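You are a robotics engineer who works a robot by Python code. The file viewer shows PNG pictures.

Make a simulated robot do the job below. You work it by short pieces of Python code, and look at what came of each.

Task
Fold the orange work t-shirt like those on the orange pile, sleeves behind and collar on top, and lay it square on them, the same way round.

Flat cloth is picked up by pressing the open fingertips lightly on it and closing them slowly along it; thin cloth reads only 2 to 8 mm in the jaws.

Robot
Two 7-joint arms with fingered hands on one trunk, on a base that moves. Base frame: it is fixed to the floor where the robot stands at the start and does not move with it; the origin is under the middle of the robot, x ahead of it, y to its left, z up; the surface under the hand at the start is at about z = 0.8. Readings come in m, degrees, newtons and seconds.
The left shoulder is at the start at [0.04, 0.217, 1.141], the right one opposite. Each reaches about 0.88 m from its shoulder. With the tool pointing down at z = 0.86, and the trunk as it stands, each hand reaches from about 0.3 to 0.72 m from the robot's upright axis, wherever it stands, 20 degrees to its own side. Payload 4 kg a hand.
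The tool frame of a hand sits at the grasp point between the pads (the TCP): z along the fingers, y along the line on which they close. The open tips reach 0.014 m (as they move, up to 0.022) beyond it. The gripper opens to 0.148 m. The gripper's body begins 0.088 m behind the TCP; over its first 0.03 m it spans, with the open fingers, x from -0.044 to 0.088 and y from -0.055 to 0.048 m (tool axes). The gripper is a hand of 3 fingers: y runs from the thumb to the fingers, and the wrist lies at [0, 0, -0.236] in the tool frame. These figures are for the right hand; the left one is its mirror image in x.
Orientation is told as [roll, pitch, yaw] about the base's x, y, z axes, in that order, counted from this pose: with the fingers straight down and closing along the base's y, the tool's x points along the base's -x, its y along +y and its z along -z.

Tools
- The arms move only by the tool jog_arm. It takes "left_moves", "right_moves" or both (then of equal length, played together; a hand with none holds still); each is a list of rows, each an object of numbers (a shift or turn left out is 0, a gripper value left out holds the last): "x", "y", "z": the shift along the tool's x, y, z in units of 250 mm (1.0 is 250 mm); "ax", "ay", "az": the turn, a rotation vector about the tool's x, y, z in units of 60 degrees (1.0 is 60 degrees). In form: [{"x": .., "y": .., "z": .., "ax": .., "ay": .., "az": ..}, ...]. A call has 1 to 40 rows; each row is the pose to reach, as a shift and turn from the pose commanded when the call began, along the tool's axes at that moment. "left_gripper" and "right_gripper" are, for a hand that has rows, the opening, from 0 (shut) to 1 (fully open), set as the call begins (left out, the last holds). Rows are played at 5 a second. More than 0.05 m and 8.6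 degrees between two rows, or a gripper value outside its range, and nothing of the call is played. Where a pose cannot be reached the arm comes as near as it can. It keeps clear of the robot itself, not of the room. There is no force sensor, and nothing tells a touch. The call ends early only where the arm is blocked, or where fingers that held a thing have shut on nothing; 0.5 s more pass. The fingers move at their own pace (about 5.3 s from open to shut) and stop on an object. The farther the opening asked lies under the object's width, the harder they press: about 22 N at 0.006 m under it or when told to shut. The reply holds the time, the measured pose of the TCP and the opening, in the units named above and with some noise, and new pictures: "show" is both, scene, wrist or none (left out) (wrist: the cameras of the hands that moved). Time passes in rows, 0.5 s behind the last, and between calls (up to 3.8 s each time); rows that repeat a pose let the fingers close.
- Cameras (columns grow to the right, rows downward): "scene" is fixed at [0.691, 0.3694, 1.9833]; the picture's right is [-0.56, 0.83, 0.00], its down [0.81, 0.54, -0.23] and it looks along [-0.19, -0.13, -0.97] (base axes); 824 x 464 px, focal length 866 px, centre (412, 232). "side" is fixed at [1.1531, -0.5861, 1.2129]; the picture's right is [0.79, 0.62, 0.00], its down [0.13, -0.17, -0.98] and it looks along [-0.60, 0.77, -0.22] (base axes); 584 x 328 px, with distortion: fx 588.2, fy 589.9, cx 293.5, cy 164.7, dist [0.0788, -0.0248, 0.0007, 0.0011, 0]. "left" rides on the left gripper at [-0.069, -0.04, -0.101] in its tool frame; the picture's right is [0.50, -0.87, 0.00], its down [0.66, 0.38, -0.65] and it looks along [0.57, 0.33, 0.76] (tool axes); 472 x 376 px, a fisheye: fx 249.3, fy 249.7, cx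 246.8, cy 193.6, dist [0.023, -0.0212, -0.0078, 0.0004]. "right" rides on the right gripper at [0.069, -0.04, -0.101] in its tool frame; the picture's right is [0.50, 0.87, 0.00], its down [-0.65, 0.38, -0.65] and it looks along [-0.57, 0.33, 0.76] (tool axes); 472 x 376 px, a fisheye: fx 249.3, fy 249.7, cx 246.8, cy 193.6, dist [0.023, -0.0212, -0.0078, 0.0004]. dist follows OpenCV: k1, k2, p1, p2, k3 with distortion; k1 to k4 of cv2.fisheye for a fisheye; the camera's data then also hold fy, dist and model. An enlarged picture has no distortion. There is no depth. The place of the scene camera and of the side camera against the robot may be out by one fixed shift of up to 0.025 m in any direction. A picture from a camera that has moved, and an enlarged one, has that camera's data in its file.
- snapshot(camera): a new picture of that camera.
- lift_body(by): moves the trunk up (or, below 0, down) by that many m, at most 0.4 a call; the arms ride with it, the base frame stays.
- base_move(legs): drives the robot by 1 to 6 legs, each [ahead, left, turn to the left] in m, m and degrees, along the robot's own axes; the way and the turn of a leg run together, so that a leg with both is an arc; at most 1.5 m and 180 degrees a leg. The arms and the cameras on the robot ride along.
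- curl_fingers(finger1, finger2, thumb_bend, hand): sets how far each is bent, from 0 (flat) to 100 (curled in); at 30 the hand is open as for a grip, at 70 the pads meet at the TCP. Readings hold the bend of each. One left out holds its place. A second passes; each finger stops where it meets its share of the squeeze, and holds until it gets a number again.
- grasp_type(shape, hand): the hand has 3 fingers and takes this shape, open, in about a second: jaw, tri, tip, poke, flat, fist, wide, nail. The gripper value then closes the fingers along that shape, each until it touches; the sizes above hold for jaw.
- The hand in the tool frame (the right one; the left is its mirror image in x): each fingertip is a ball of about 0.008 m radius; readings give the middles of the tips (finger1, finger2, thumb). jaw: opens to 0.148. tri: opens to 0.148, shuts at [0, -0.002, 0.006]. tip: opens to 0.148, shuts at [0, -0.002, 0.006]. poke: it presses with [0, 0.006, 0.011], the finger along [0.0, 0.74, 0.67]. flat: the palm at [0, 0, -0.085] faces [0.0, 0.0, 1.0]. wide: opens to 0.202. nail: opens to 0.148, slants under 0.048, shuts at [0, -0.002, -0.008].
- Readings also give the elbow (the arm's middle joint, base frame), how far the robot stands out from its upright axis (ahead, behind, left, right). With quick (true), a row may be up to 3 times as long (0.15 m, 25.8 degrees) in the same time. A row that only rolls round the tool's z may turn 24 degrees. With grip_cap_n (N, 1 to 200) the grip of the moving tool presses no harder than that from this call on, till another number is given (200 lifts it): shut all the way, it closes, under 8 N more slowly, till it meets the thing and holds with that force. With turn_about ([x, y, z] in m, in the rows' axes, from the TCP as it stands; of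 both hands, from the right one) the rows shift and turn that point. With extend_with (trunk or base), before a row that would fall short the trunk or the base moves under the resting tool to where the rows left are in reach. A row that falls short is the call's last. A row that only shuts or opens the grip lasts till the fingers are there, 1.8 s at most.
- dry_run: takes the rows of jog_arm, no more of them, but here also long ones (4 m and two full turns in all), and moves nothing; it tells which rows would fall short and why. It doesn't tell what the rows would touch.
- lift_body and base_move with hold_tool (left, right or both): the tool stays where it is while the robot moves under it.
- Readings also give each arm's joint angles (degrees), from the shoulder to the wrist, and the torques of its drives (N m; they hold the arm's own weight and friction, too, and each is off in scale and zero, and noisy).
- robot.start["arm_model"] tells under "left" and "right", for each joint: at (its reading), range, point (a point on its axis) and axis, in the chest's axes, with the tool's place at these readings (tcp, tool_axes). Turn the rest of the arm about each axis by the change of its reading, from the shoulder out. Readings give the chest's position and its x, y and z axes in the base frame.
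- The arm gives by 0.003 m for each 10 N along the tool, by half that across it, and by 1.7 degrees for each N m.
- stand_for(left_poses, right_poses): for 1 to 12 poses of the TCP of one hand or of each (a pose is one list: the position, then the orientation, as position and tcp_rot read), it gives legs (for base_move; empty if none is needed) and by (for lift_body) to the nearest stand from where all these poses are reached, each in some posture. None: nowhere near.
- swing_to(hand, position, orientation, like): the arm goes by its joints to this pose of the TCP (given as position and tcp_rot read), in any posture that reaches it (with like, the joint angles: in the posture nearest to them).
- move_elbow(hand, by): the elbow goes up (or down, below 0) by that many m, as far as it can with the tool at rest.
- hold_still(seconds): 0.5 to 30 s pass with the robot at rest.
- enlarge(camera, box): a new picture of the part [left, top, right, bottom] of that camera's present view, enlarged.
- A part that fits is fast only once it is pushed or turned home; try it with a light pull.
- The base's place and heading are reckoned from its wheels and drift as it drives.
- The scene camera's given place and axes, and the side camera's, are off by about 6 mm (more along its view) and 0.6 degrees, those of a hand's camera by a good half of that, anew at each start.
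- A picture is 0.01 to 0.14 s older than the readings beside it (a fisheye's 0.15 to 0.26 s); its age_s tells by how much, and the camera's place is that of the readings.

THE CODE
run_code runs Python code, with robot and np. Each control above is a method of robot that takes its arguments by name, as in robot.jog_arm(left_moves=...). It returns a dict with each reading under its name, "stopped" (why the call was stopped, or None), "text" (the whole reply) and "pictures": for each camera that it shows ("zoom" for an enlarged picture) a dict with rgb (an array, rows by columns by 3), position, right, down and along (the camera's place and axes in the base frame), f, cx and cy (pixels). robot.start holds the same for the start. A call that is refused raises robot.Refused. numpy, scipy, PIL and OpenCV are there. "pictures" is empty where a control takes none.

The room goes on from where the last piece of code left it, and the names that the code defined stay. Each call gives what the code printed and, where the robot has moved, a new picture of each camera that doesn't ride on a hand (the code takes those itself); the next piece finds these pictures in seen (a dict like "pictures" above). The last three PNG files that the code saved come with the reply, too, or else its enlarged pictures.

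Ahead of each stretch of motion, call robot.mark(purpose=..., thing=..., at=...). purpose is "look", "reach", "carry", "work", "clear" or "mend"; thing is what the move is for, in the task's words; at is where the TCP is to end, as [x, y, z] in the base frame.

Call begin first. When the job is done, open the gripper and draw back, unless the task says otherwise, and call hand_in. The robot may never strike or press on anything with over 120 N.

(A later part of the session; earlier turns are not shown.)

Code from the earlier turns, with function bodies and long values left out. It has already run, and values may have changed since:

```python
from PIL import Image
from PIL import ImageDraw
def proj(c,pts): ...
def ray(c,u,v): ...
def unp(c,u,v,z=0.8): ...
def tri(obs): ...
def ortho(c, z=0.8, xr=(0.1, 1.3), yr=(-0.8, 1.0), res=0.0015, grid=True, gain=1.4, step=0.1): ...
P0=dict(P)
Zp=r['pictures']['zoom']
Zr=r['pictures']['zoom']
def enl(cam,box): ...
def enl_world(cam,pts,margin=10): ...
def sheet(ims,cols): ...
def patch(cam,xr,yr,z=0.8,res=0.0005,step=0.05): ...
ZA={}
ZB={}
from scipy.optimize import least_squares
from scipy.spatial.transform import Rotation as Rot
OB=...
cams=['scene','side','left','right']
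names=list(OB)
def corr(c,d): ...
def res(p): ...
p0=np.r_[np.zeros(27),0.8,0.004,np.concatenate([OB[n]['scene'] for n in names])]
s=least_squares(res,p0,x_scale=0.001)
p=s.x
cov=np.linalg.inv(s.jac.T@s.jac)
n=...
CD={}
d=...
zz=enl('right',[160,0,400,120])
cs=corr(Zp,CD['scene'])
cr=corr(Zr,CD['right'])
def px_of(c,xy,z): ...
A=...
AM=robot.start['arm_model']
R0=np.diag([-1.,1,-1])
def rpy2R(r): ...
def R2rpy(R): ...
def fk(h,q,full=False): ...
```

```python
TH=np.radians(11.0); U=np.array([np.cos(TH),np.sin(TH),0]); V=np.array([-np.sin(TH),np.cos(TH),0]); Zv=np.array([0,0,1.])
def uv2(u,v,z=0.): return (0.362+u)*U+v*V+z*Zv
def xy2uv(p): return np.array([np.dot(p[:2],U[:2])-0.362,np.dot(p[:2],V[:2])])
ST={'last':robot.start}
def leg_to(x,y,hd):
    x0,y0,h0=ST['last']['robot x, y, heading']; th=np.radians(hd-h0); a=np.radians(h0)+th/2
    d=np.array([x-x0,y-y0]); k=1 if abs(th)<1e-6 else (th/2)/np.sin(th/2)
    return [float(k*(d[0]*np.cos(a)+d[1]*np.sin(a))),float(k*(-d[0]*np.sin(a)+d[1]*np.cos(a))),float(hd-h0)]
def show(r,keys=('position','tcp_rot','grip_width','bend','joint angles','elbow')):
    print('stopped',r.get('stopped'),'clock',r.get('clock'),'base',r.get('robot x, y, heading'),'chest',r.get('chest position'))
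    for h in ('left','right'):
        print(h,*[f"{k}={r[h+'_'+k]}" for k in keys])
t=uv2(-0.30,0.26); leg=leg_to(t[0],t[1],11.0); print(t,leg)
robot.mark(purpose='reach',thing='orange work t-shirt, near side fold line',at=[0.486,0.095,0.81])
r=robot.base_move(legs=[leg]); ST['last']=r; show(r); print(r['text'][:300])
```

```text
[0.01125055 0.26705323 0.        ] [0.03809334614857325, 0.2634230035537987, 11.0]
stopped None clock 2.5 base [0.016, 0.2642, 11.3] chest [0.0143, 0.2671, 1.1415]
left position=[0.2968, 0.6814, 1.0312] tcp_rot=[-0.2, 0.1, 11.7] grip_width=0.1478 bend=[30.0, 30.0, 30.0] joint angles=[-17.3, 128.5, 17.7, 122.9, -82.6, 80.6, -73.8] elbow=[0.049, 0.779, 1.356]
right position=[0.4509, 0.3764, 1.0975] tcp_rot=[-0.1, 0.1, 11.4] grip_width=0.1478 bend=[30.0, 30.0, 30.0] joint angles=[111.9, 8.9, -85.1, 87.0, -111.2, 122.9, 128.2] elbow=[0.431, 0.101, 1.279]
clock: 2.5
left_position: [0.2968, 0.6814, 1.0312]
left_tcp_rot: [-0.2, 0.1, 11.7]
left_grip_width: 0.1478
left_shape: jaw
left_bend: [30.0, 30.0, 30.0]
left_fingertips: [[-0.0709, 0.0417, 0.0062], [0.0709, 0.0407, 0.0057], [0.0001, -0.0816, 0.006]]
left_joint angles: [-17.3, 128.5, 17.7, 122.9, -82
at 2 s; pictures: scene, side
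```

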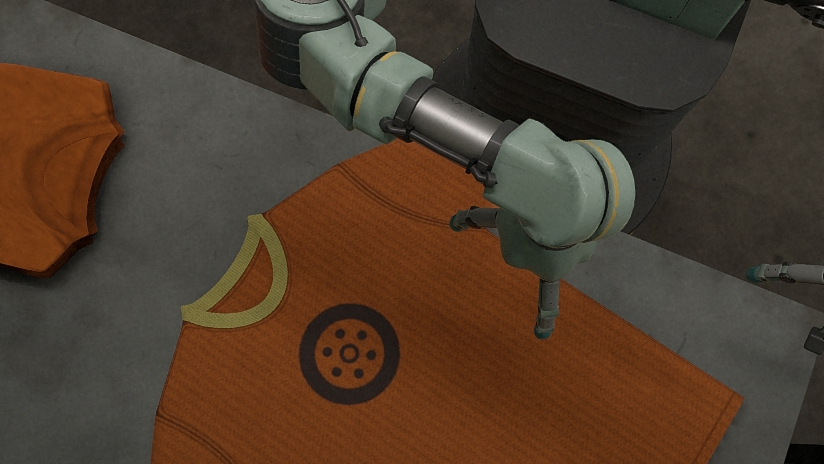

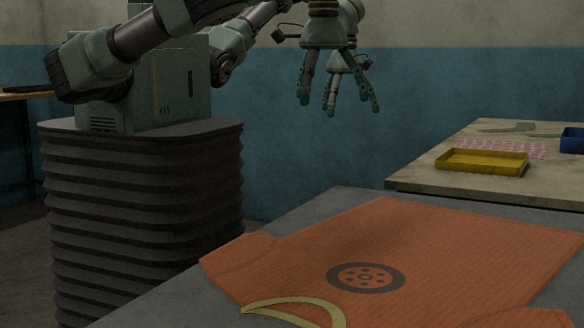

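```python
def snap(c): return robot.snapshot(camera=c)['pictures'][c]
CMD={}
def sync(r):
    for h in ('left','right'): CMD[h]=(np.array(r[h+'_position'],float),rpy2R(r[h+'_tcp_rot']))
sync(ST['last'])
def rows_for(h,poses,start=None):
    p0,Rs=start or CMD[h]; out=[]
    for p,R in poses:
        d=Rs.T@(np.asarray(p)-p0)/0.25; a=np.degrees(Rot.from_matrix(Rs.T@R).as_rotvec())/60
        out.append(dict(x=float(d[0]),y=float(d[1]),z=float(d[2]),ax=float(a[0]),ay=float(a[1]),az=float(a[2])))
    return out
def slerp(Ra,Rb,t): return Ra@Rot.from_rotvec(Rot.from_matrix(Ra.T@Rb).as_rotvec()*t).as_matrix()
def ease(n,k=0.6):
    t=np.arange(1,n+1)/n; return t-k*np.sin(2*np.pi*t)/(2*np.pi)
def line(a,b,n,k=0.6): return [(a[0]+(b[0]-a[0])*t,slerp(a[1],b[1],t)) for t in ease(n,k)]
def ori(yaw,lean=0,axis=V):
    # lean>0: fingers point toward +U (for axis V)
    return Rot.from_rotvec(-np.radians(lean)*np.asarray(axis)).as_matrix()@rpy2R([0,0,yaw])
def jog(L=None,Rr=None,gl=None,gr=None,show_='none',**kw):
    a={}
    if L is not None: a['left_moves']=rows_for('left',L)
    if Rr is not None: a['right_moves']=rows_for('right',Rr)
    if gl is not None: a['left_gripper']=gl
    if gr is not None: a['right_gripper']=gr
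    r=robot.jog_arm(show=show_,**a,**kw); ST['last']=r
    if r['stopped']: print('STOPPED',r['stopped']); sync(r)
    else:
        if L is not None: CMD['left']=(np.array(L[-1][0]),L[-1][1])
        if Rr is not None: CMD['right']=(np.array(Rr[-1][0]),Rr[-1][1])
    return r
def dry(L=None,Rr=None):
    a={}
    if L is not None: a['left_moves']=rows_for('left',L)
    if Rr is not None: a['right_moves']=rows_for('right',Rr)
    r=robot.dry_run(**a); return r
P1={c:snap(c) for c in ('left','right')}
A=[ortho(P1['left'],z=0.805,xr=(0.15,1.1),yr=(-0.1,0.9)),ortho(P1['right'],z=0.805,xr=(0.15,1.1),yr=(-0.1,0.9))]
sheet(A,2).save('a.png')
print(ori(101,30)[:,2])
seq={}
for h,y,v in (('left',0.679,0.55),('right',0.095,-0.01)):
    seq[h]=[(np.array([0.486,y,0.87]),ori(90)),(np.array([0.486,y,0.818]),ori(90)),(uv2(0.36,v,1.07),ori(101,25)),(uv2(0.05,v,0.825),ori(101,35)),(uv2(0.05,v,0.9),ori(101,20)),(uv2(0.33,v,0.818),ori(101)),(uv2(0.07,v,1.07),ori(101)),(uv2(0.36,v,0.825),ori(101))]
r=dry(seq['left'],seq['right']); print(r['text'])
```

```text
[ 0.49081359  0.0954045  -0.8660254 ]
left hand would fall short: row 2, 4, 5, 6, 7, 8 (row 2: joint 1, 2 at its end (1 is at the shoulder); short by 0.023 m and 0.0 degrees; another posture of the arm reaches the last pose; with extend_with the robot looks for a place from which the rows are in reach)
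right hand would fall short: row 4, 5 (row 4: joint 4, 5 at its end (1 is at the shoulder); short by 0.099 m and 2.0 degrees; another posture of the arm reaches the last pose; with extend_with the robot looks for a place from which the rows are in reach)
left fingertips at the last pose, as now bent (base frame): [[0.549, 0.738, 0.82], [0.576, 0.599, 0.82], [0.684, 0.692, 0.82]]
right fingertips at the last pose, as now bent (base frame): [[0.683, 0.049, 0.819], [0.656, 0.188, 0.819], [0.79, 0.142, 0.819]]
at 2 s; pictures: scene, side, a.png
```

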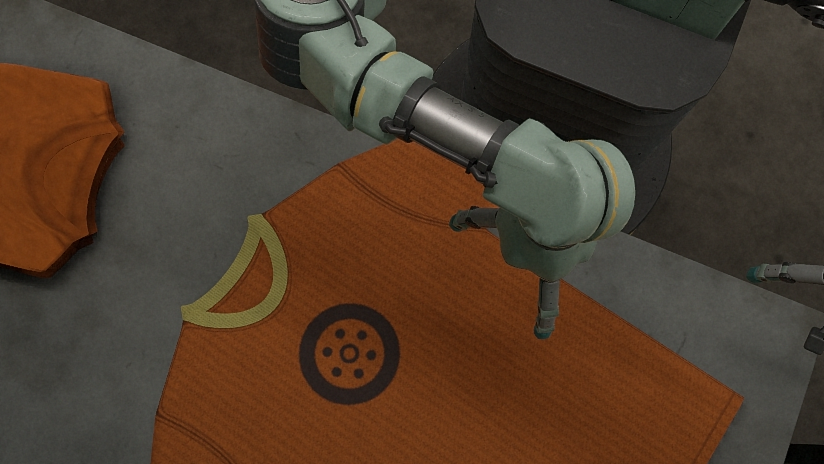

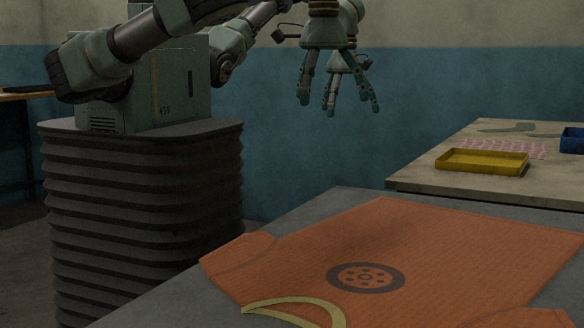

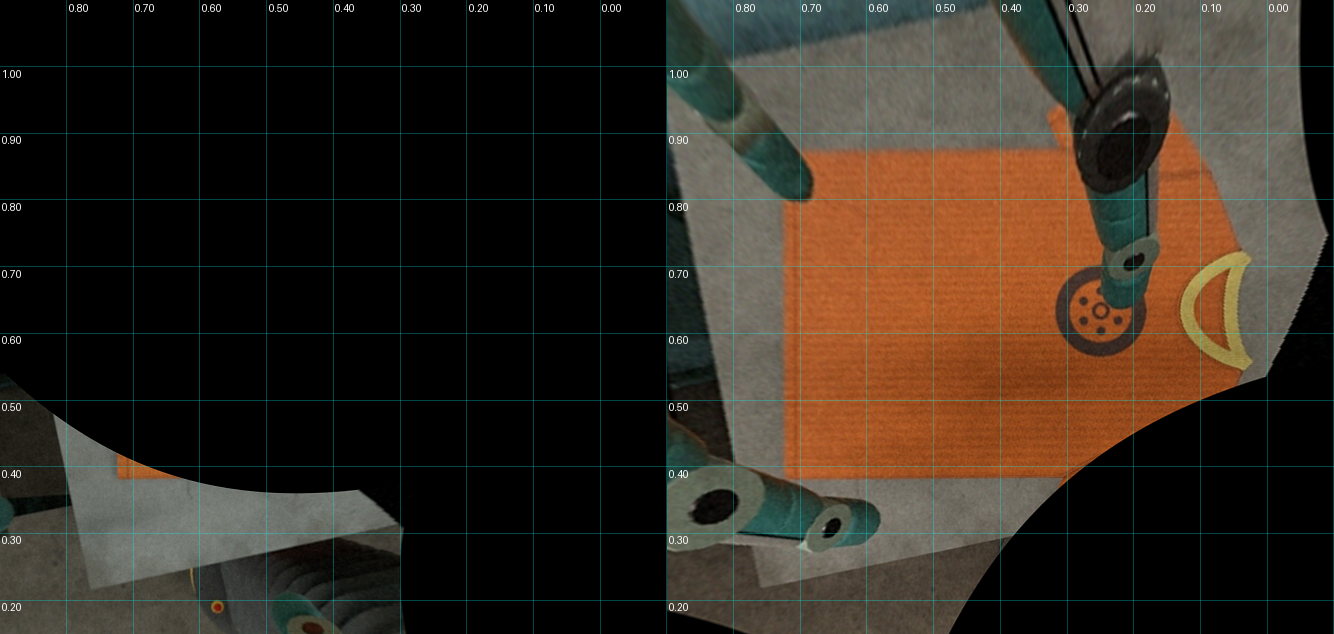

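```python
def chest(r=None):
    r=r or ST['last']; x,y,hd=r['robot x, y, heading']
    return np.array(r['chest position']),np.array(r['chest axes']).T
def fk_fast(h,q):
    m=AMn[h];R=np.eye(3);t=np.zeros(3);pts=np.zeros((7,3));axs=np.zeros((7,3))
    dq=np.radians(np.asarray(q)-m['at'])
    for i in range(7):
        p=m['point'][i];K=m['K'][i]
        pts[i]=R@p+t;axs[i]=R@m['axis'][i]
        Ri=np.eye(3)+np.sin(dq[i])*K+(1-np.cos(dq[i]))*m['K2'][i]
        t=R@(p-Ri@p)+t;R=R@Ri
    return R@m['tcp']+t,R@m['Rt'],pts,axs
AMn={}
for h in AM:
    m=AM[h];ax=np.array(m['axis']);ax/=np.linalg.norm(ax,axis=1)[:,None]
    K=[np.array([[0,-a[2],a[1]],[a[2],0,-a[0]],[-a[1],a[0],0]]) for a in ax]
    AMn[h]=dict(at=np.array(m['at']),point=np.array(m['point']),axis=ax,K=K,K2=[k@k for k in K],tcp=np.array(m['tcp']),Rt=Rot.from_matrix(np.array(m['tool_axes']).T).as_matrix(),rng=np.array(m['range']))
def ik(h,p,R,q0,ch=None,it=60,center=0.0):
    c,Rc=ch or chest(); p=Rc.T@(p-c);R=Rc.T@R; q=np.array(q0,float); rng=AMn[h]['rng']
    for k in range(it):
        pp,RR,pts,axs=fk_fast(h,q)
        e=np.r_[p-pp,0.25*Rot.from_matrix(R@RR.T).as_rotvec()]
        if np.linalg.norm(e)<2e-4 and (center==0 or k>15): break
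        J=np.vstack([np.cross(axs,pp-pts).T,0.25*axs.T])
        Ji=J.T@np.linalg.inv(J@J.T+1e-4*np.eye(6))
        dq=Ji@e
        if center and k<12:
            g=-1/np.maximum(rng[:,1]-q,2)**2+1/np.maximum(q-rng[:,0],2)**2
            dq+=(np.eye(7)-Ji@J)@np.clip(g*center,-0.05,0.05)
        dq*=min(1,0.3/max(1e-9,np.abs(dq).max()))
        q=np.clip(q+np.degrees(dq),rng[:,0],rng[:,1])
    return q,np.linalg.norm(e),Rc@pts[3]+c
def margin(h,q): rng=AMn[h]['rng']; return np.minimum(q-rng[:,0],rng[:,1]-q)
for h in ('left','right'):
    r=ST['last'];c,Rc=chest();pp,RR,_,_=fk_fast(h,r[h+'_joint angles']);print(h,Rc@pp+c,r[h+'_position'])
rs=np.random.RandomState(0)
for h in ('left','right'):
    sols=[]
    for k in range(150):
        rng=AMn[h]['rng'];q,e,el=ik(h,*seq[h][0],rs.uniform(rng[:,0],rng[:,1]))
        if e<1e-3 and not any(np.abs(q-s).max()<22 for s,_ in sols): sols.append((q,el))
    print(h)
    for q,el in sorted(sols,key=lambda s:(np.sign(s[0][5]),s[0][0])):
        qq=q.copy();worst=0;mm=999;zel=9
        for a,b in zip(seq[h][:-1],seq[h][1:]):
            for P_ in line(a,b,6,0):
                qq,e,el2=ik(h,*P_,qq,center=10);worst=max(worst,e);mm=min(mm,margin(h,qq).min());zel=min(zel,el2[2])
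        print(q.round(0),el.round(2),'err',round(worst,3),'margin',round(mm),'elbow z min',round(zel,2))
```

```text
left [0.29502739 0.67991785 1.03179059] [0.2968, 0.6814, 1.0312]
right [0.44913069 0.37471793 1.09806493] [0.4509, 0.3764, 1.0975]
left
[ -66.  143.   38.   86.  135.  -67. -140.] [0.25 0.74 1.24] err 0.191 margin 0 elbow z min 1.21
[  57.   35.  -36.   86.  128. -161.  -91.] [0.24 0.73 0.99] err 0.078 margin 0 elbow z min 1.01
[  62.  -17.   48.   86.   15. -162. -170.] [0.34 0.47 0.99] err 0.136 margin 0 elbow z min 0.78
[  64.   41.  -51.   86.  121. -138. -104.] [0.23 0.76 1.03] err 0.078 margin 0 elbow z min 1.02
[  67.  -20.   57.   86.   -7. -145.  172.] [0.35 0.45 1.02] err 0.089 margin 0 elbow z min 0.94
[ 106.   43. -124.   86.  127.  -81. -131.] [0.24 0.77 1.2 ] err 0.08 margin 0 elbow z min 1.07
[ 116.   34. -147.   86.  138.  -63. -144.] [0.26 0.73 1.26] err 0.08 margin 0 elbow z min 1.07
[-63. 147.  31.  86. -74.  62.   1.] [0.26 0.73 1.26] err 0.547 margin 0 elbow z min 1.19
[ 57.  35. -35.  86. 164. 162. -55.] [0.24 0.73 0.99] err 0.753 margin 0 elbow z min 0.81
[  62.  -16.   47.   86.   50.  164. -136.] [0.34 0.47 0.99] err 0.089 margin 0 elbow z min 0.94
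[  64.   42.  -52.   86. -163.  137.  -29.] [0.23 0.76 1.03] err 0.157 margin 0 elbow z min 1.05
[  70.  -22.   62.   86.   59.  137. -119.] [0.36 0.44 1.03] err 0.089 margin 0 elbow z min 0.94
[  75.   46.  -72.   86. -141.  119.  -14.] [0.22 0.78 1.08] err 0.157 margin 0 elbow z min 1.08
[  91.   47.  -99.   86. -119.   99.   -3.] [0.23 0.78 1.14] err 0.157 margin 0 elbow z min 1.11
[116.  -9. 147.  86.  34.  55. -71.] [0.35 0.51 1.28] err 0.075 margin 0 elbow z min 1.09
[ 116.   34. -147.   86.  -76.   63.    2.] [0.26 0.73 1.26] err 0.157 margin 0 elbow z min 1.11
right
[-61. 137.  41. 117. 116. -66. -89.] [ 0.39 -0.12  1.26] err 0.19 margin 0 elbow z min 1.23
[  51.   44.  -41.  117.  146. -164.  -37.] [ 0.37 -0.13  0.98] err 0.092 margin 0 elbow z min 1.0
[  59.   49.  -54.  117.  131. -140.  -55.] [ 0.37 -0.15  1.02] err 0.092 margin 0 elbow z min 1.02
[  77.   54.  -79.  117.  121. -115.  -68.] [ 0.38 -0.16  1.09] err 0.093 margin 0 elbow z min 1.04
[ 101.   52. -112.  117.  116.  -90.  -79.] [ 0.39 -0.16  1.18] err 0.095 margin 0 elbow z min 1.06
[123. -23. 146. 117. -93. -49. 133.] [0.36 0.25 1.31] err 0.097 margin 0 elbow z min 1.13
[ 123.   39. -147.  117.  117.  -58.  -93.] [ 0.39 -0.1   1.28] err 0.095 margin 0 elbow z min 1.07
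[ -66.  133.   49.  117. -106.   74.   54.] [ 0.39 -0.14  1.23] err 0.543 margin 0 elbow z min 1.21
[-53. 147.  24. 117. -86.  48.  57.] [ 0.39 -0.07  1.31] err 0.543 margin 0 elbow z min 1.21
[  58.   48.  -52.  117. -160.  143.   15.] [ 0.37 -0.14  1.02] err 0.155 margin 0 elbow z min 1.04
[  72.   53.  -73.  117. -139.  120.   32.] [ 0.38 -0.16  1.08] err 0.155 margin 0 elbow z min 1.08
[  89.   54.  -96.  117. -125.  102.   43.] [ 0.38 -0.16  1.14] err 0.155 margin 0 elbow z min 1.11
[ 106.   51. -119.  117. -113.   84.   51.] [ 0.39 -0.15  1.2 ] err 0.155 margin 0 elbow z min 1.11
[ 122.   41. -144.  117.  -97.   61.   56.] [ 0.39 -0.11  1.27] err 0.155 margin 0 elbow z min 1.11
[123. -23. 146. 117.  61.  49. -73.] [0.36 0.25 1.31] err 0.095 margin 0 elbow z min 1.12
at 2 s; pictures: none, as the robot has not moved
```

```python
for q4 in (110,120,130,135,140,144):
    q=np.array(AM['left']['at']);q[3]=q4;_,_,pp,_=fk_fast('left',q);print(q4,round(np.linalg.norm(pp[5]-pp[1]),3),end='; ')
print()
def track(h,q,keys,n=6,ch=None,verbose=True,center=10):
    out=[]
    for a,b in zip(keys[:-1],keys[1:]):
        w=0;mm=999;j=None
        for P_ in line(a,b,n,0):
            q,e,el=ik(h,*P_,q,ch=ch,center=center);w=max(w,e);m=margin(h,q)
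            if m.min()<mm: mm=m.min();j=m.argmin()+1
        out.append((w,mm))
        if verbose: print('  ',q.round(0),el.round(2),'err',round(w,3),'margin',round(mm),'j',j)
    return q,out
for lean,un in ((15,0.06),(22,0.07)):
  for h,y,v,q0 in (('left',0.679,0.55,[91,47,-99,86,-119,99,-3]),('right',0.095,-0.01,[89,54,-96,117,-125,102,43])):
    keys=[(np.array([0.486,y,0.87]),ori(90)),(np.array([0.486,y,0.818]),ori(90)),(uv2(0.35,v,1.07),ori(101,15)),(uv2(un,v,0.825),ori(101,lean)),(uv2(un,v,0.9),ori(101,10)),(uv2(un+0.28,v,0.818),ori(101)),(uv2(un+0.03,v,1.07),ori(101)),(uv2(un+0.30,v,0.825),ori(101))]
    print(h,lean,un);track(h,q0,keys)
print(xy2uv(np.array(ST['last']['chest position'])))
```

```text
110 0.424; 120 0.381; 130 0.336; 135 0.312; 140 0.288; 144 0.269; 
left 15 0.06
   [  85.   46.  -99.   84. -120.   93.   -1.] [0.23 0.78 1.11] err 0.0 margin 44 j 5
   [ 109.   35.  -97.   65. -118.  105.   -4.] [0.27 0.73 1.24] err 0.0 margin 45 j 5
   [  83.   68. -104.  141. -149.   90.   51.] [0.1  0.84 1.11] err 0.0 margin 3 j 4
   [  94.   68.  -97.  140. -132.  101.   41.] [0.11 0.84 1.15] err 0.0 margin 3 j 4
   [  85.   27. -100.   49. -113.   94.   -7.] [0.31 0.69 1.11] err 0.0 margin 15 j 4
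   [ 120.   58.  -96.  117. -110.  124.   16.] [0.14 0.81 1.25] err 0.0 margin 27 j 4
   [  85.   22. -100.   36. -111.   95.  -15.] [0.33 0.66 1.11] err 0.0 margin 33 j 4
right 15 0.06
   [  83.   53.  -98.  115. -128.   95.   46.] [ 0.38 -0.16  1.11] err 0.0 margin 27 j 4
   [ 110.   34.  -99.   67. -117.  105.    0.] [ 0.43 -0.06  1.25] err 0.0 margin 33 j 4
   [  85.   64. -107.  142. -151.   92.   57.] [ 0.34 -0.21  1.12] err 0.0 margin 2 j 4
   [  96.   64.  -99.  141. -132.  100.   47.] [ 0.34 -0.21  1.15] err 0.0 margin 1 j 4
   [  86.   27. -101.   52. -113.   93.   -3.] [ 0.45 -0.01  1.11] err 0.0 margin 14 j 4
   [ 120.   56.  -96.  118. -109.  122.   22.] [ 0.35 -0.18  1.25] err 0.0 margin 26 j 4
   [  86.   22. -101.   40. -111.   95.  -10.] [0.46 0.02 1.11] err 0.0 margin 32 j 4
left 22 0.07
   [  85.   46.  -99.   84. -120.   93.   -1.] [0.23 0.78 1.11] err 0.0 margin 44 j 5
   [ 109.   35.  -97.   65. -118.  105.   -4.] [0.27 0.73 1.24] err 0.0 margin 45 j 5
   [  81.   69. -105.  143. -160.   89.   56.] [0.1  0.84 1.11] err 0.0 margin 1 j 4
   [  94.   67.  -97.  138. -132.  100.   40.] [0.11 0.84 1.15] err 0.0 margin 1 j 4
   [  85.   25. -100.   43. -112.   94.  -11.] [0.32 0.68 1.11] err 0.0 margin 17 j 4
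   [ 120.   57.  -97.  115. -111.  123.   15.] [0.14 0.81 1.25] err 0.0 margin 29 j 4
   [  85.   18. -101.   27. -110.   96.  -21.] [0.34 0.64 1.1 ] err 0.0 margin 25 j 4
right 22 0.07
   [  83.   53.  -98.  115. -128.   95.   46.] [ 0.38 -0.16  1.11] err 0.0 margin 27 j 4
   [ 110.   34.  -99.   67. -117.  105.    0.] [ 0.43 -0.06  1.25] err 0.0 margin 33 j 4
   [  83.   65. -108.  144. -162.   92.   61.] [ 0.33 -0.22  1.11] err 0.009 margin 0 j 4
   [  96.   64. -100.  139. -132.   99.   46.] [ 0.34 -0.21  1.16] err 0.006 margin 0 j 4
   [  86.   25. -101.   46. -111.   93.   -6.] [0.45 0.01 1.11] err 0.0 margin 16 j 4
   [ 120.   55.  -97.  116. -109.  122.   20.] [ 0.35 -0.18  1.25] err 0.0 margin 28 j 4
   [  85.   19. -101.   32. -110.   95.  -15.] [0.46 0.04 1.11] err 0.0 margin 30 j 4
[-0.29699765  0.25946405]
at 2 s; pictures: none, as the robot has not moved
```

```python
tgt=(np.array([0.47,0.679,0.92]),ori(90))
qL,e,el=ik('left',*tgt,[92,47,-99,86,-119,99,-3]); print(qL.round(0),e,el)
q0=np.array(ST['last']['left_joint angles']);c,Rc=chest()
zs=[]
for t in np.linspace(0,1,9):
    pp,RR,pts,_=fk_fast('left',q0+(qL-q0)*t); zs.append((Rc@pp+c)[2]); print((Rc@pp+c).round(3),(Rc@RR)[:,2].round(2),(Rc@pts[3]+c).round(2))
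assert min(zs)>0.88
robot.mark(purpose='reach',thing='orange work t-shirt, hem end and shoulder end of the near fold line',at=[0.486,0.679,0.825])
r=robot.swing_to(hand='left',position=[float(x) for x in tgt[0]],orientation=[0,0,90],like=[float(x) for x in qL]); ST['last']=r; show(r)
CMD['left']=tgt
P2={'left':snap('left')}
n=17
L=line(CMD['left'],(np.array([0.486,0.679,0.865]),ori(90)),n)
a=CMD['right'];b=(np.array([0.486,0.095,0.865]),ori(90))
Rr=[(p+np.array([0,0,0.04*np.sin(np.pi*t)]),R) for (p,R),t in zip(line(a,b,n),ease(n))]
d=dry(L,Rr);print(d['text'])
if 'fall short' not in d['text'] or 'no row' in d['text']:
    r=jog(L,Rr,gl=0.4,gr=0.4); show(r,('position','tcp_rot','grip_width','bend','fingertips','joint angles','joint torques'))
```

```text
[  98.   49.  -99.   90. -118.  105.   -4.] 2.2716545480611554e-05 [0.21335901 0.78868973 1.17017543]
[0.295 0.68  1.032] [ 0. -0. -1.] [0.05 0.78 1.36]
[0.276 0.745 1.028] [ 0.09 -0.06 -0.99] [-0.02  0.81  1.32]
[0.262 0.783 0.999] [ 0.16 -0.14 -0.98] [-0.05  0.83  1.26]
[0.266 0.791 0.956] [ 0.19 -0.24 -0.95] [-0.06  0.84  1.19]
[0.293 0.774 0.914] [ 0.18 -0.33 -0.93] [-0.03  0.85  1.13]
[0.334 0.742 0.885] [ 0.13 -0.37 -0.92] [0.02 0.85 1.1 ]
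[0.381 0.707 0.875] [ 0.06 -0.35 -0.94] [0.09 0.84 1.09]
[0.427 0.683 0.885] [ 0.01 -0.22 -0.98] [0.16 0.82 1.12]
[0.47  0.679 0.92 ] [ 0. -0. -1.] [0.21 0.79 1.17]
Traceback (most recent call last):
  File "code13", line 8, in <module>
    assert min(zs)>0.88
           ^^^^^^^^^^^^
AssertionError
at 2 s; pictures: none, as the robot has not moved
```

```python
tgt=(np.array([0.455,0.679,0.965]),ori(80))
qL,e,el=ik('left',*tgt,[98,49,-99,90,-118,105,-4]); print(qL.round(0),e,el)
zs=[(Rc@fk_fast('left',q0+(qL-q0)*t)[0]+c)[2] for t in np.linspace(0,1,15)]; print(min(zs))
assert min(zs)>0.89
robot.mark(purpose='reach',thing='orange work t-shirt, hem end and shoulder end of the near fold line',at=[0.486,0.679,0.825])
r=robot.swing_to(hand='left',position=[float(x) for x in tgt[0]],orientation=[0,0,80],like=[float(x) for x in qL]); ST['last']=r; show(r)
CMD['left']=tgt
P2={'left':snap('left')}
n=17
L=line(CMD['left'],(np.array([0.486,0.679,0.865]),ori(90)),n)
a=CMD['right'];b=(np.array([0.486,0.095,0.865]),ori(90))
Rr=[(p+np.array([0,0,0.04*np.sin(np.pi*t)]),R) for (p,R),t in zip(line(a,b,n),ease(n))]
d=dry(L,Rr);print(d['text'])
if 'would fall short' not in d['text']:
    r=jog(L,Rr,gl=0.4,gr=0.4); show(r,('position','tcp_rot','grip_width','bend','fingertips','joint angles','joint torques'))
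    P3={c:snap(c) for c in ('left','right')}
    sheet([Image.fromarray(np.clip(P3[c]['rgb']*1.3,0,255).astype(np.uint8)).resize((708,564),Image.LANCZOS) for c in ('left','right')],2).save('a.png')
```

```text
[ 104.   51. -101.   93. -116.  109.  -15.] 1.7951665231844875e-05 [0.20012446 0.79356104 1.19673305]
0.9058314956741139
stopped None clock 7.5 base [0.016, 0.2642, 11.2] chest [0.0148, 0.2666, 1.1415]
left position=[0.4558, 0.6795, 0.9652] tcp_rot=[0.3, 0.2, 80.2] grip_width=0.1478 bend=[30.0, 30.0, 30.0] joint angles=[103.0, 50.9, -98.9, 93.3, -117.6, 110.9, -15.4] elbow=[0.2, 0.794, 1.193]
right position=[0.4511, 0.3755, 1.0977] tcp_rot=[-0.1, 0.1, 11.3] grip_width=0.1478 bend=[30.0, 30.0, 30.0] joint angles=[111.9, 8.9, -85.1, 87.1, -111.1, 122.8, 128.3] elbow=[0.431, 0.101, 1.28]
every row is in reach
left fingertips at the last pose, as now bent (base frame): [[0.445, 0.75, 0.859], [0.445, 0.608, 0.859], [0.568, 0.679, 0.859]]
right fingertips at the last pose, as now bent (base frame): [[0.444, 0.023, 0.859], [0.444, 0.165, 0.859], [0.567, 0.093, 0.859]]
stopped None clock 12.2 base [0.016, 0.2642, 11.2] chest [0.0149, 0.2657, 1.1415]
left position=[0.4864, 0.6794, 0.8653] tcp_rot=[0.0, 0.3, 90.0] grip_width=0.0577 bend=[54.0, 54.0, 54.0] fingertips=[[-0.0318, 0.0169, 0.0058], [0.0322, 0.0187, 0.0063], [0.0, -0.0367, 0.0068]] joint angles=[89.6, 47.1, -96.7, 86.0, -120.2, 99.5, -3.1] joint torques=[18.31, 0.61, 7.15, 0.02, -0.04, -0.03, 0.08]
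right position=[0.486, 0.0935, 0.8651] tcp_rot=[0.1, 0.0, 89.9] grip_width=0.0605 bend=[54.0, 54.0, 54.0] fingertips=[[0.0331, 0.0192, 0.0063], [-0.0332, 0.0191, 0.0058], [-0.0007, -0.0373, 0.0054]] joint angles=[95.1, 53.4, -104.8, 117.3, -120.7, 94.6, 46.6] joint torques=[15.87, -0.89, 4.3, -0.4, 0.09, 0.01, -0.03]
at 12 s; pictures: scene, side, a.png
```

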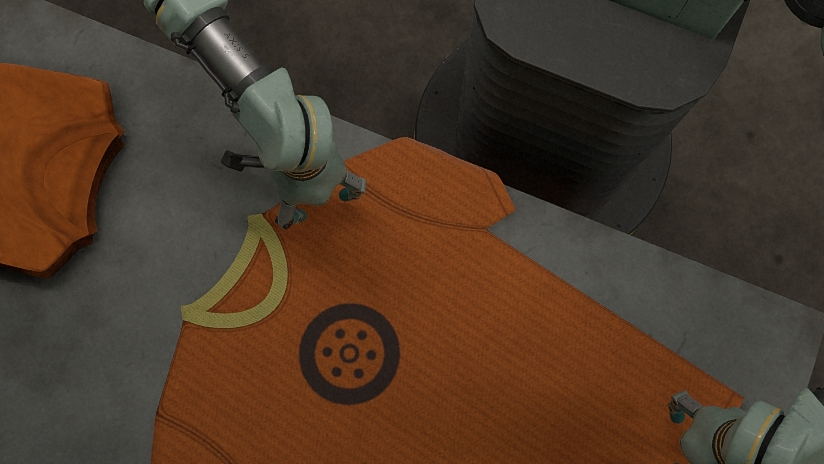

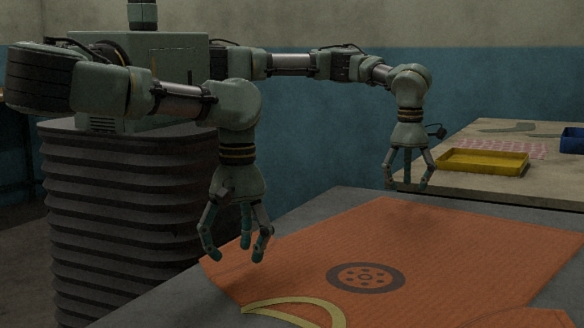

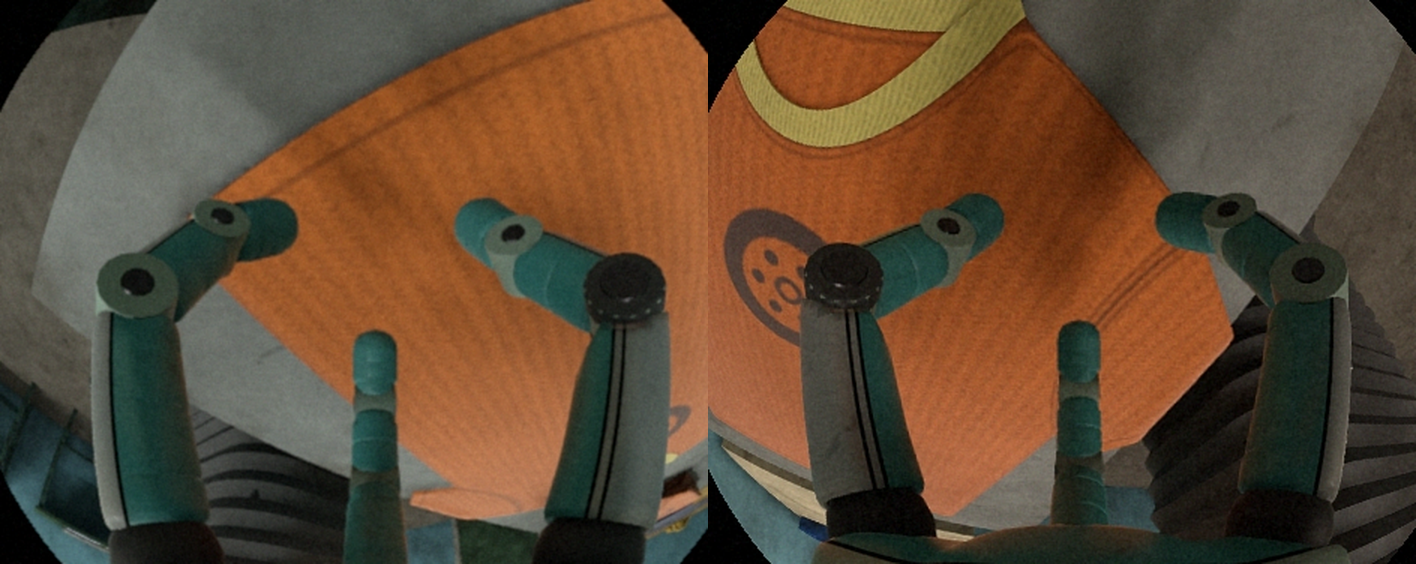

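```python
def draw_tips(I,h,xr,yr,res,pose=None,tips=None):
    p,R=pose or CMD[h]; tips=tips if tips is not None else ST['last'][h+'_fingertips']
    D=ImageDraw.Draw(I)
    for t in tips:
        w=p+R@np.array(t); q=((yr[1]-w[1])/res,(xr[1]-w[0])/res); rr=0.008/res
        D.ellipse([q[0]-rr,q[1]-rr,q[0]+rr,q[1]+rr],outline=(255,255,255))
    return I
xr=(0.36,0.72)
I1=draw_tips(ortho(corr(P3['left'],CD['left']*0),z=0.806,xr=xr,yr=(0.48,0.8),res=0.0005,step=0.05),'left',xr,(0.48,0.8),0.0005)
I2=draw_tips(ortho(corr(P3['right'],CD['right']*0),z=0.806,xr=xr,yr=(0.0,0.33),res=0.0005,step=0.05),'right',xr,(0.0,0.33),0.0005)
sheet([I1,I2],2).save('a.png')
I1=ortho(P2['left'],z=0.806,xr=xr,yr=(0.48,0.8),res=0.0005,step=0.05)
I2=ortho(P1['right'],z=0.806,xr=xr,yr=(0.0,0.33),res=0.0005,step=0.05)
sheet([I1,I2],2).save('b.png')
```

```text
at 12 s; pictures: a.png, b.png
```

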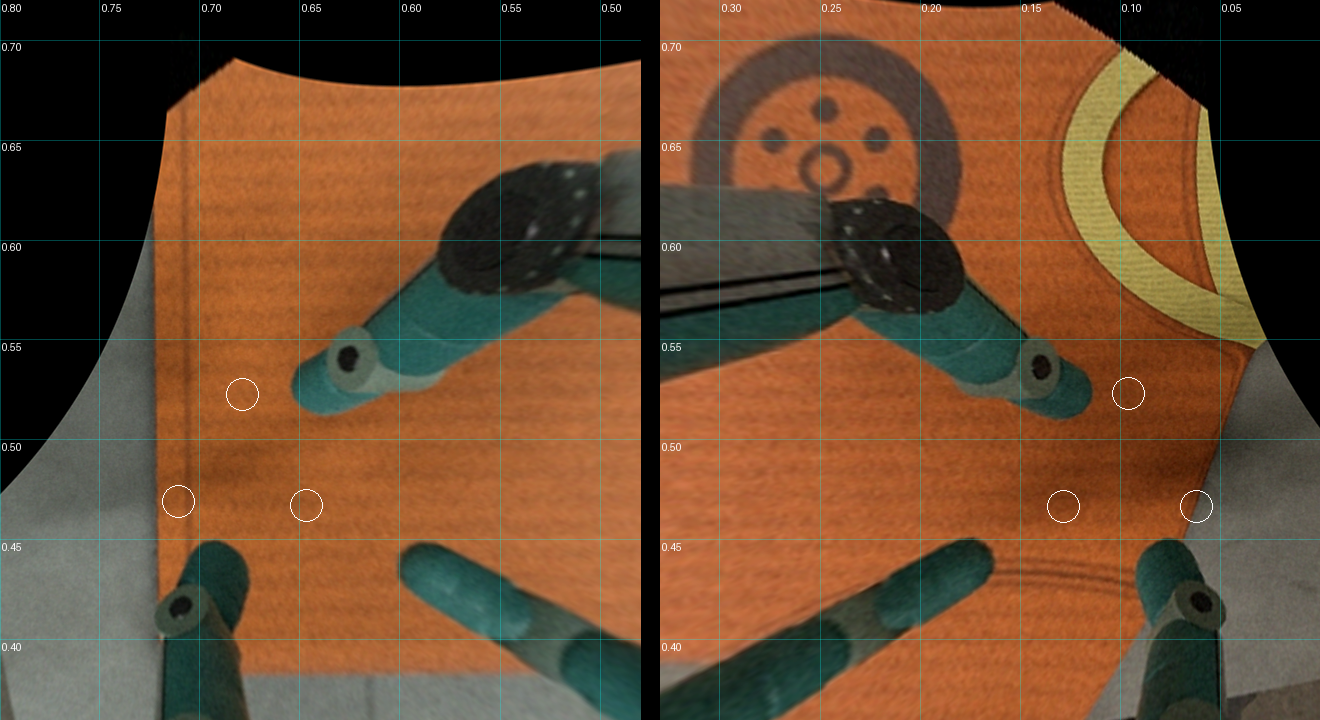

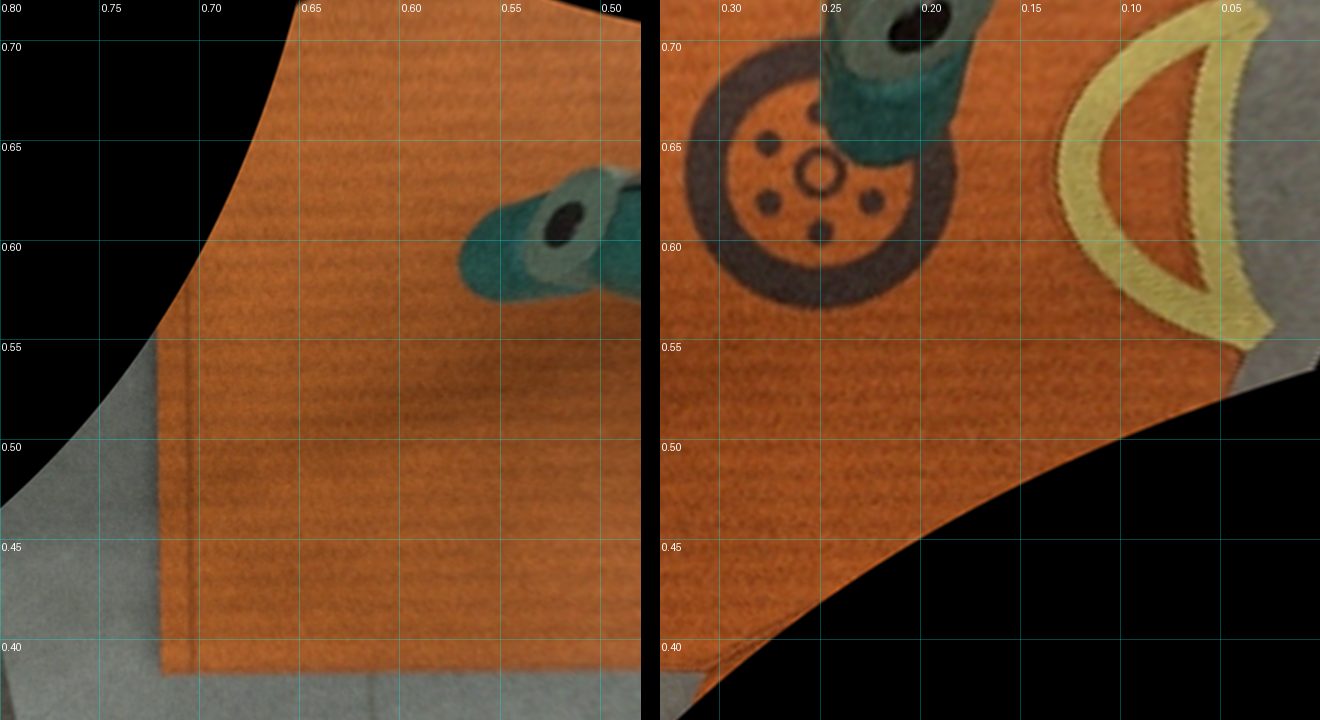

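```python
def dev(r):
    for h in ('left','right'):
        print(h,'dev mm',((np.array(r[h+'_position'])-CMD[h][0])*1000).round(1),'rot',r[h+'_tcp_rot'],'w',r[h+'_grip_width'],'bend',r[h+'_bend'],'tq',r[h+'_joint torques'],'tips',r[h+'_fingertips'])
def path(h,keys,ns,k=0.6):
    out=[];a=CMD[h]
    for b,n in zip(keys,ns): out+=line(a,b,n,k);a=b
    return out
def desc(h,p,R,zs):
    a=CMD[h];out=[]
    for i,z in enumerate(zs):
        t=min(1,(i+1)/3); q=a[0]+(np.array([p[0],p[1],0])-a[0])*t; q[2]=z; out.append((q,slerp(a[1],R,t)))
    return out
zs=[0.855,0.841,0.829,0.822,0.8185,0.8165]
robot.mark(purpose='reach',thing='orange work t-shirt, near fold line',at=[0.486,0.104,0.8165])
r=jog(desc('left',(0.486,0.677),ori(90),zs),desc('right',(0.486,0.104),ori(90),zs)); dev(r)
def hands(name='a.png',gain=1.3):
    Q={c:snap(c) for c in ('left','right')}
    sheet([Image.fromarray(np.clip(Q[c]['rgb']*gain,0,255).astype(np.uint8)).resize((708,564),Image.LANCZOS) for c in ('left','right')],2).save(name); return Q
P4=hands()
def zoomat(cam,p,half):
    c=corr(P0[cam],CD[cam]) if cam in('scene','side') else snap(cam)
    u,v=proj(c,np.array(p)); return enl(cam,[int(u-half),int(v-half*0.56),int(u+half),int(v+half*0.56)])
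def img(z,g=1.4): return Image.fromarray(np.clip(z['rgb']*g,0,255).astype(np.uint8))
sheet([img(zoomat('side',CMD[h][0],50)) for h in ('left','right')],2).save('b.png')
```

```text
left dev mm [-0.3  0.   0.8] rot [0.0, 0.2, 89.9] w 0.0581 bend [54.0, 54.0, 55.0] tq [17.17, 1.68, 6.63, -0.01, -0.05, 0.13, 0.06] tips [[-0.0318, 0.0169, 0.0058], [0.0322, 0.0187, 0.0063], [0.0, -0.0367, 0.0068]]
right dev mm [-0.3 -1.4  0. ] rot [0.0, -0.1, 90.0] w 0.0605 bend [54.0, 54.0, 54.0] tq [14.73, 1.34, 3.56, -0.11, 0.15, -0.07, -0.08] tips [[0.0331, 0.0192, 0.0063], [-0.0332, 0.0191, 0.0058], [-0.0007, -0.0373, 0.0054]]
at 14 s; pictures: scene, side, a.png, b.png
```

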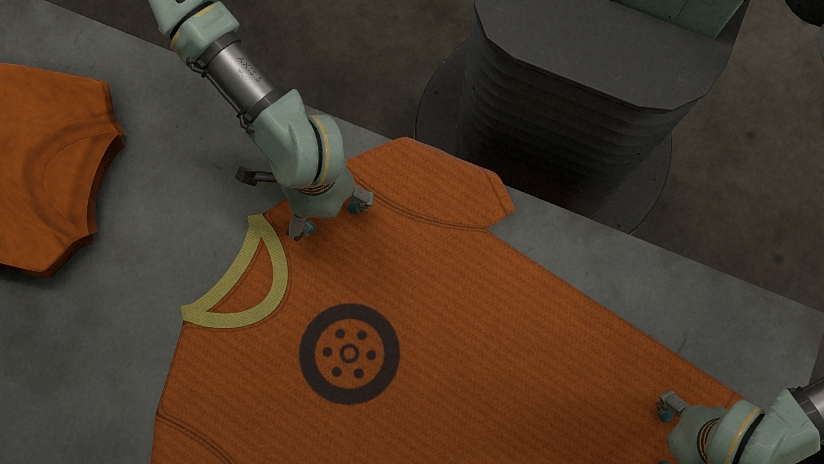

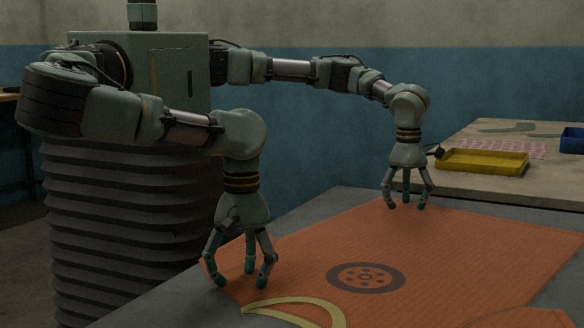

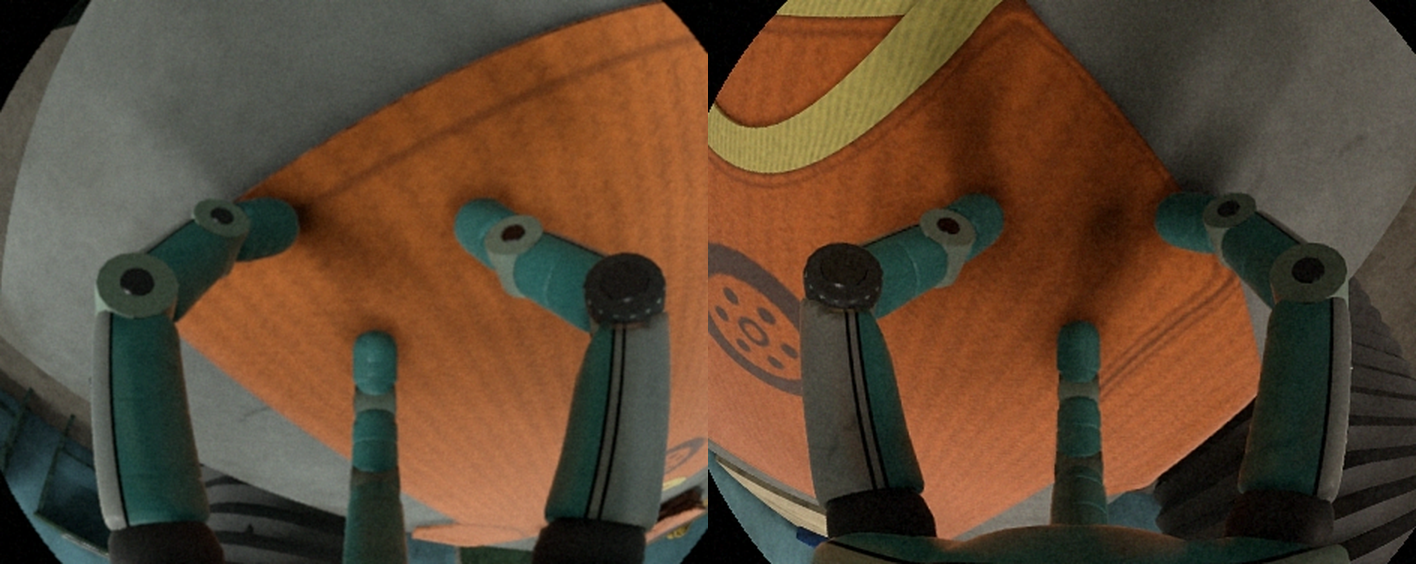

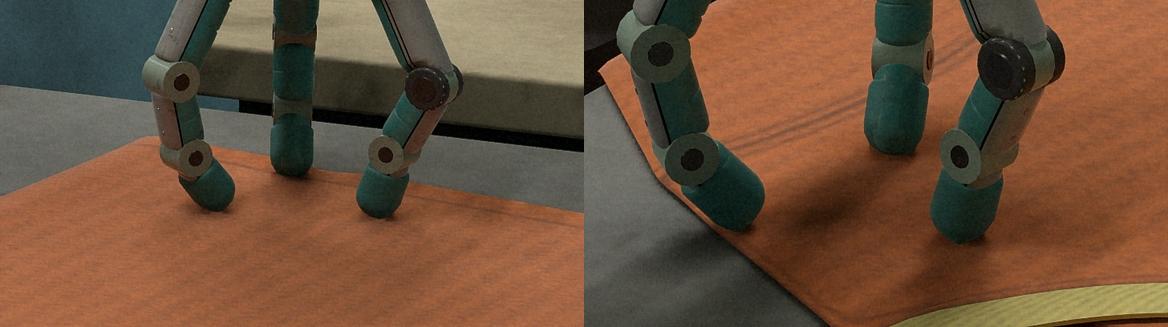

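```python
def shift(h,d): return (CMD[h][0]+np.array(d),CMD[h][1])
r=jog([shift('left',[0,0,-0.0022])],[shift('right',[0,0,-0.0022])]); dev(r)
sheet([img(zoomat('side',CMD[h][0],50)) for h in ('left','right')],2).save('b.png')
```

```text
left dev mm [-0.3 -0.1  2.1] rot [0.0, 0.2, 89.9] w 0.0605 bend [54.0, 54.0, 54.0] tq [15.83, 0.49, 5.44, 0.06, 0.08, 0.14, 0.04] tips [[-0.0317, 0.0186, 0.0055], [0.0311, 0.0187, 0.005], [0.0007, -0.0384, 0.0052]]
right dev mm [ 0.  -1.4  2.3] rot [0.0, -0.2, 90.0] w 0.0577 bend [54.0, 54.0, 55.0] tq [13.23, 1.46, 2.62, 0.0, -0.06, 0.09, 0.04] tips [[0.0331, 0.0192, 0.0063], [-0.0315, 0.0195, 0.0064], [-0.0007, -0.0373, 0.0054]]
at 15 s; pictures: scene, side, b.png
```

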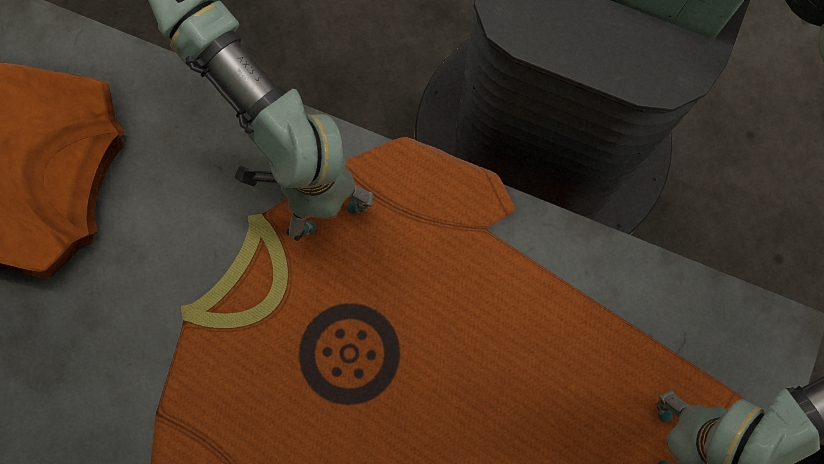

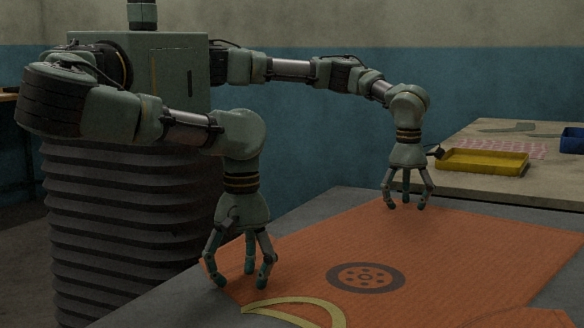

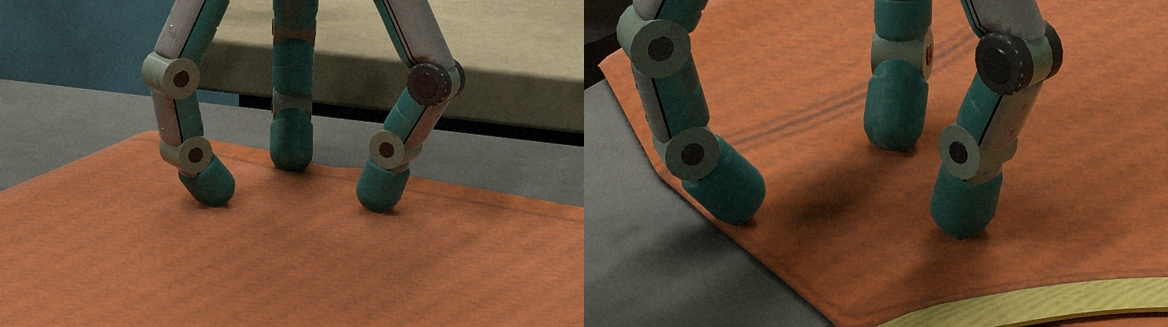

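```python
robot.mark(purpose='reach',thing='orange work t-shirt, pinch the near fold line',at=[0.486,0.124,0.815])
L=line(CMD['left'],shift('left',[0,-0.02,0]),9,0); Rr=line(CMD['right'],shift('right',[0,0.02,0]),9,0)
L+=[L[-1]]*3; Rr+=[Rr[-1]]*3
r=jog(L,Rr,gl=0.0,gr=0.0); dev(r)
P5=hands()
sheet([img(zoomat('side',CMD[h][0],60)) for h in ('left','right')],2).save('b.png')
```

```text
left dev mm [ 0.3 -0.2  3. ] rot [-0.1, 0.4, 90.0] w 0.0012 bend [68.0, 68.0, 70.0] tq [15.13, 1.48, 5.59, -0.07, -0.23, -0.08, 0.03] tips [[-0.0099, 0.0074, 0.0052], [0.0082, 0.0076, 0.0075], [0.0007, -0.0057, 0.0053]]
right dev mm [ 0.1 -1.1  2.5] rot [0.0, -0.1, 89.9] w 0.002 bend [68.0, 68.0, 70.0] tq [13.01, 1.03, 1.99, -0.2, 0.2, 0.1, -0.06] tips [[0.0094, 0.0058, 0.0063], [-0.0098, 0.0066, 0.0058], [0.0001, -0.0061, 0.005]]
at 19 s; pictures: scene, side, a.png, b.png
```

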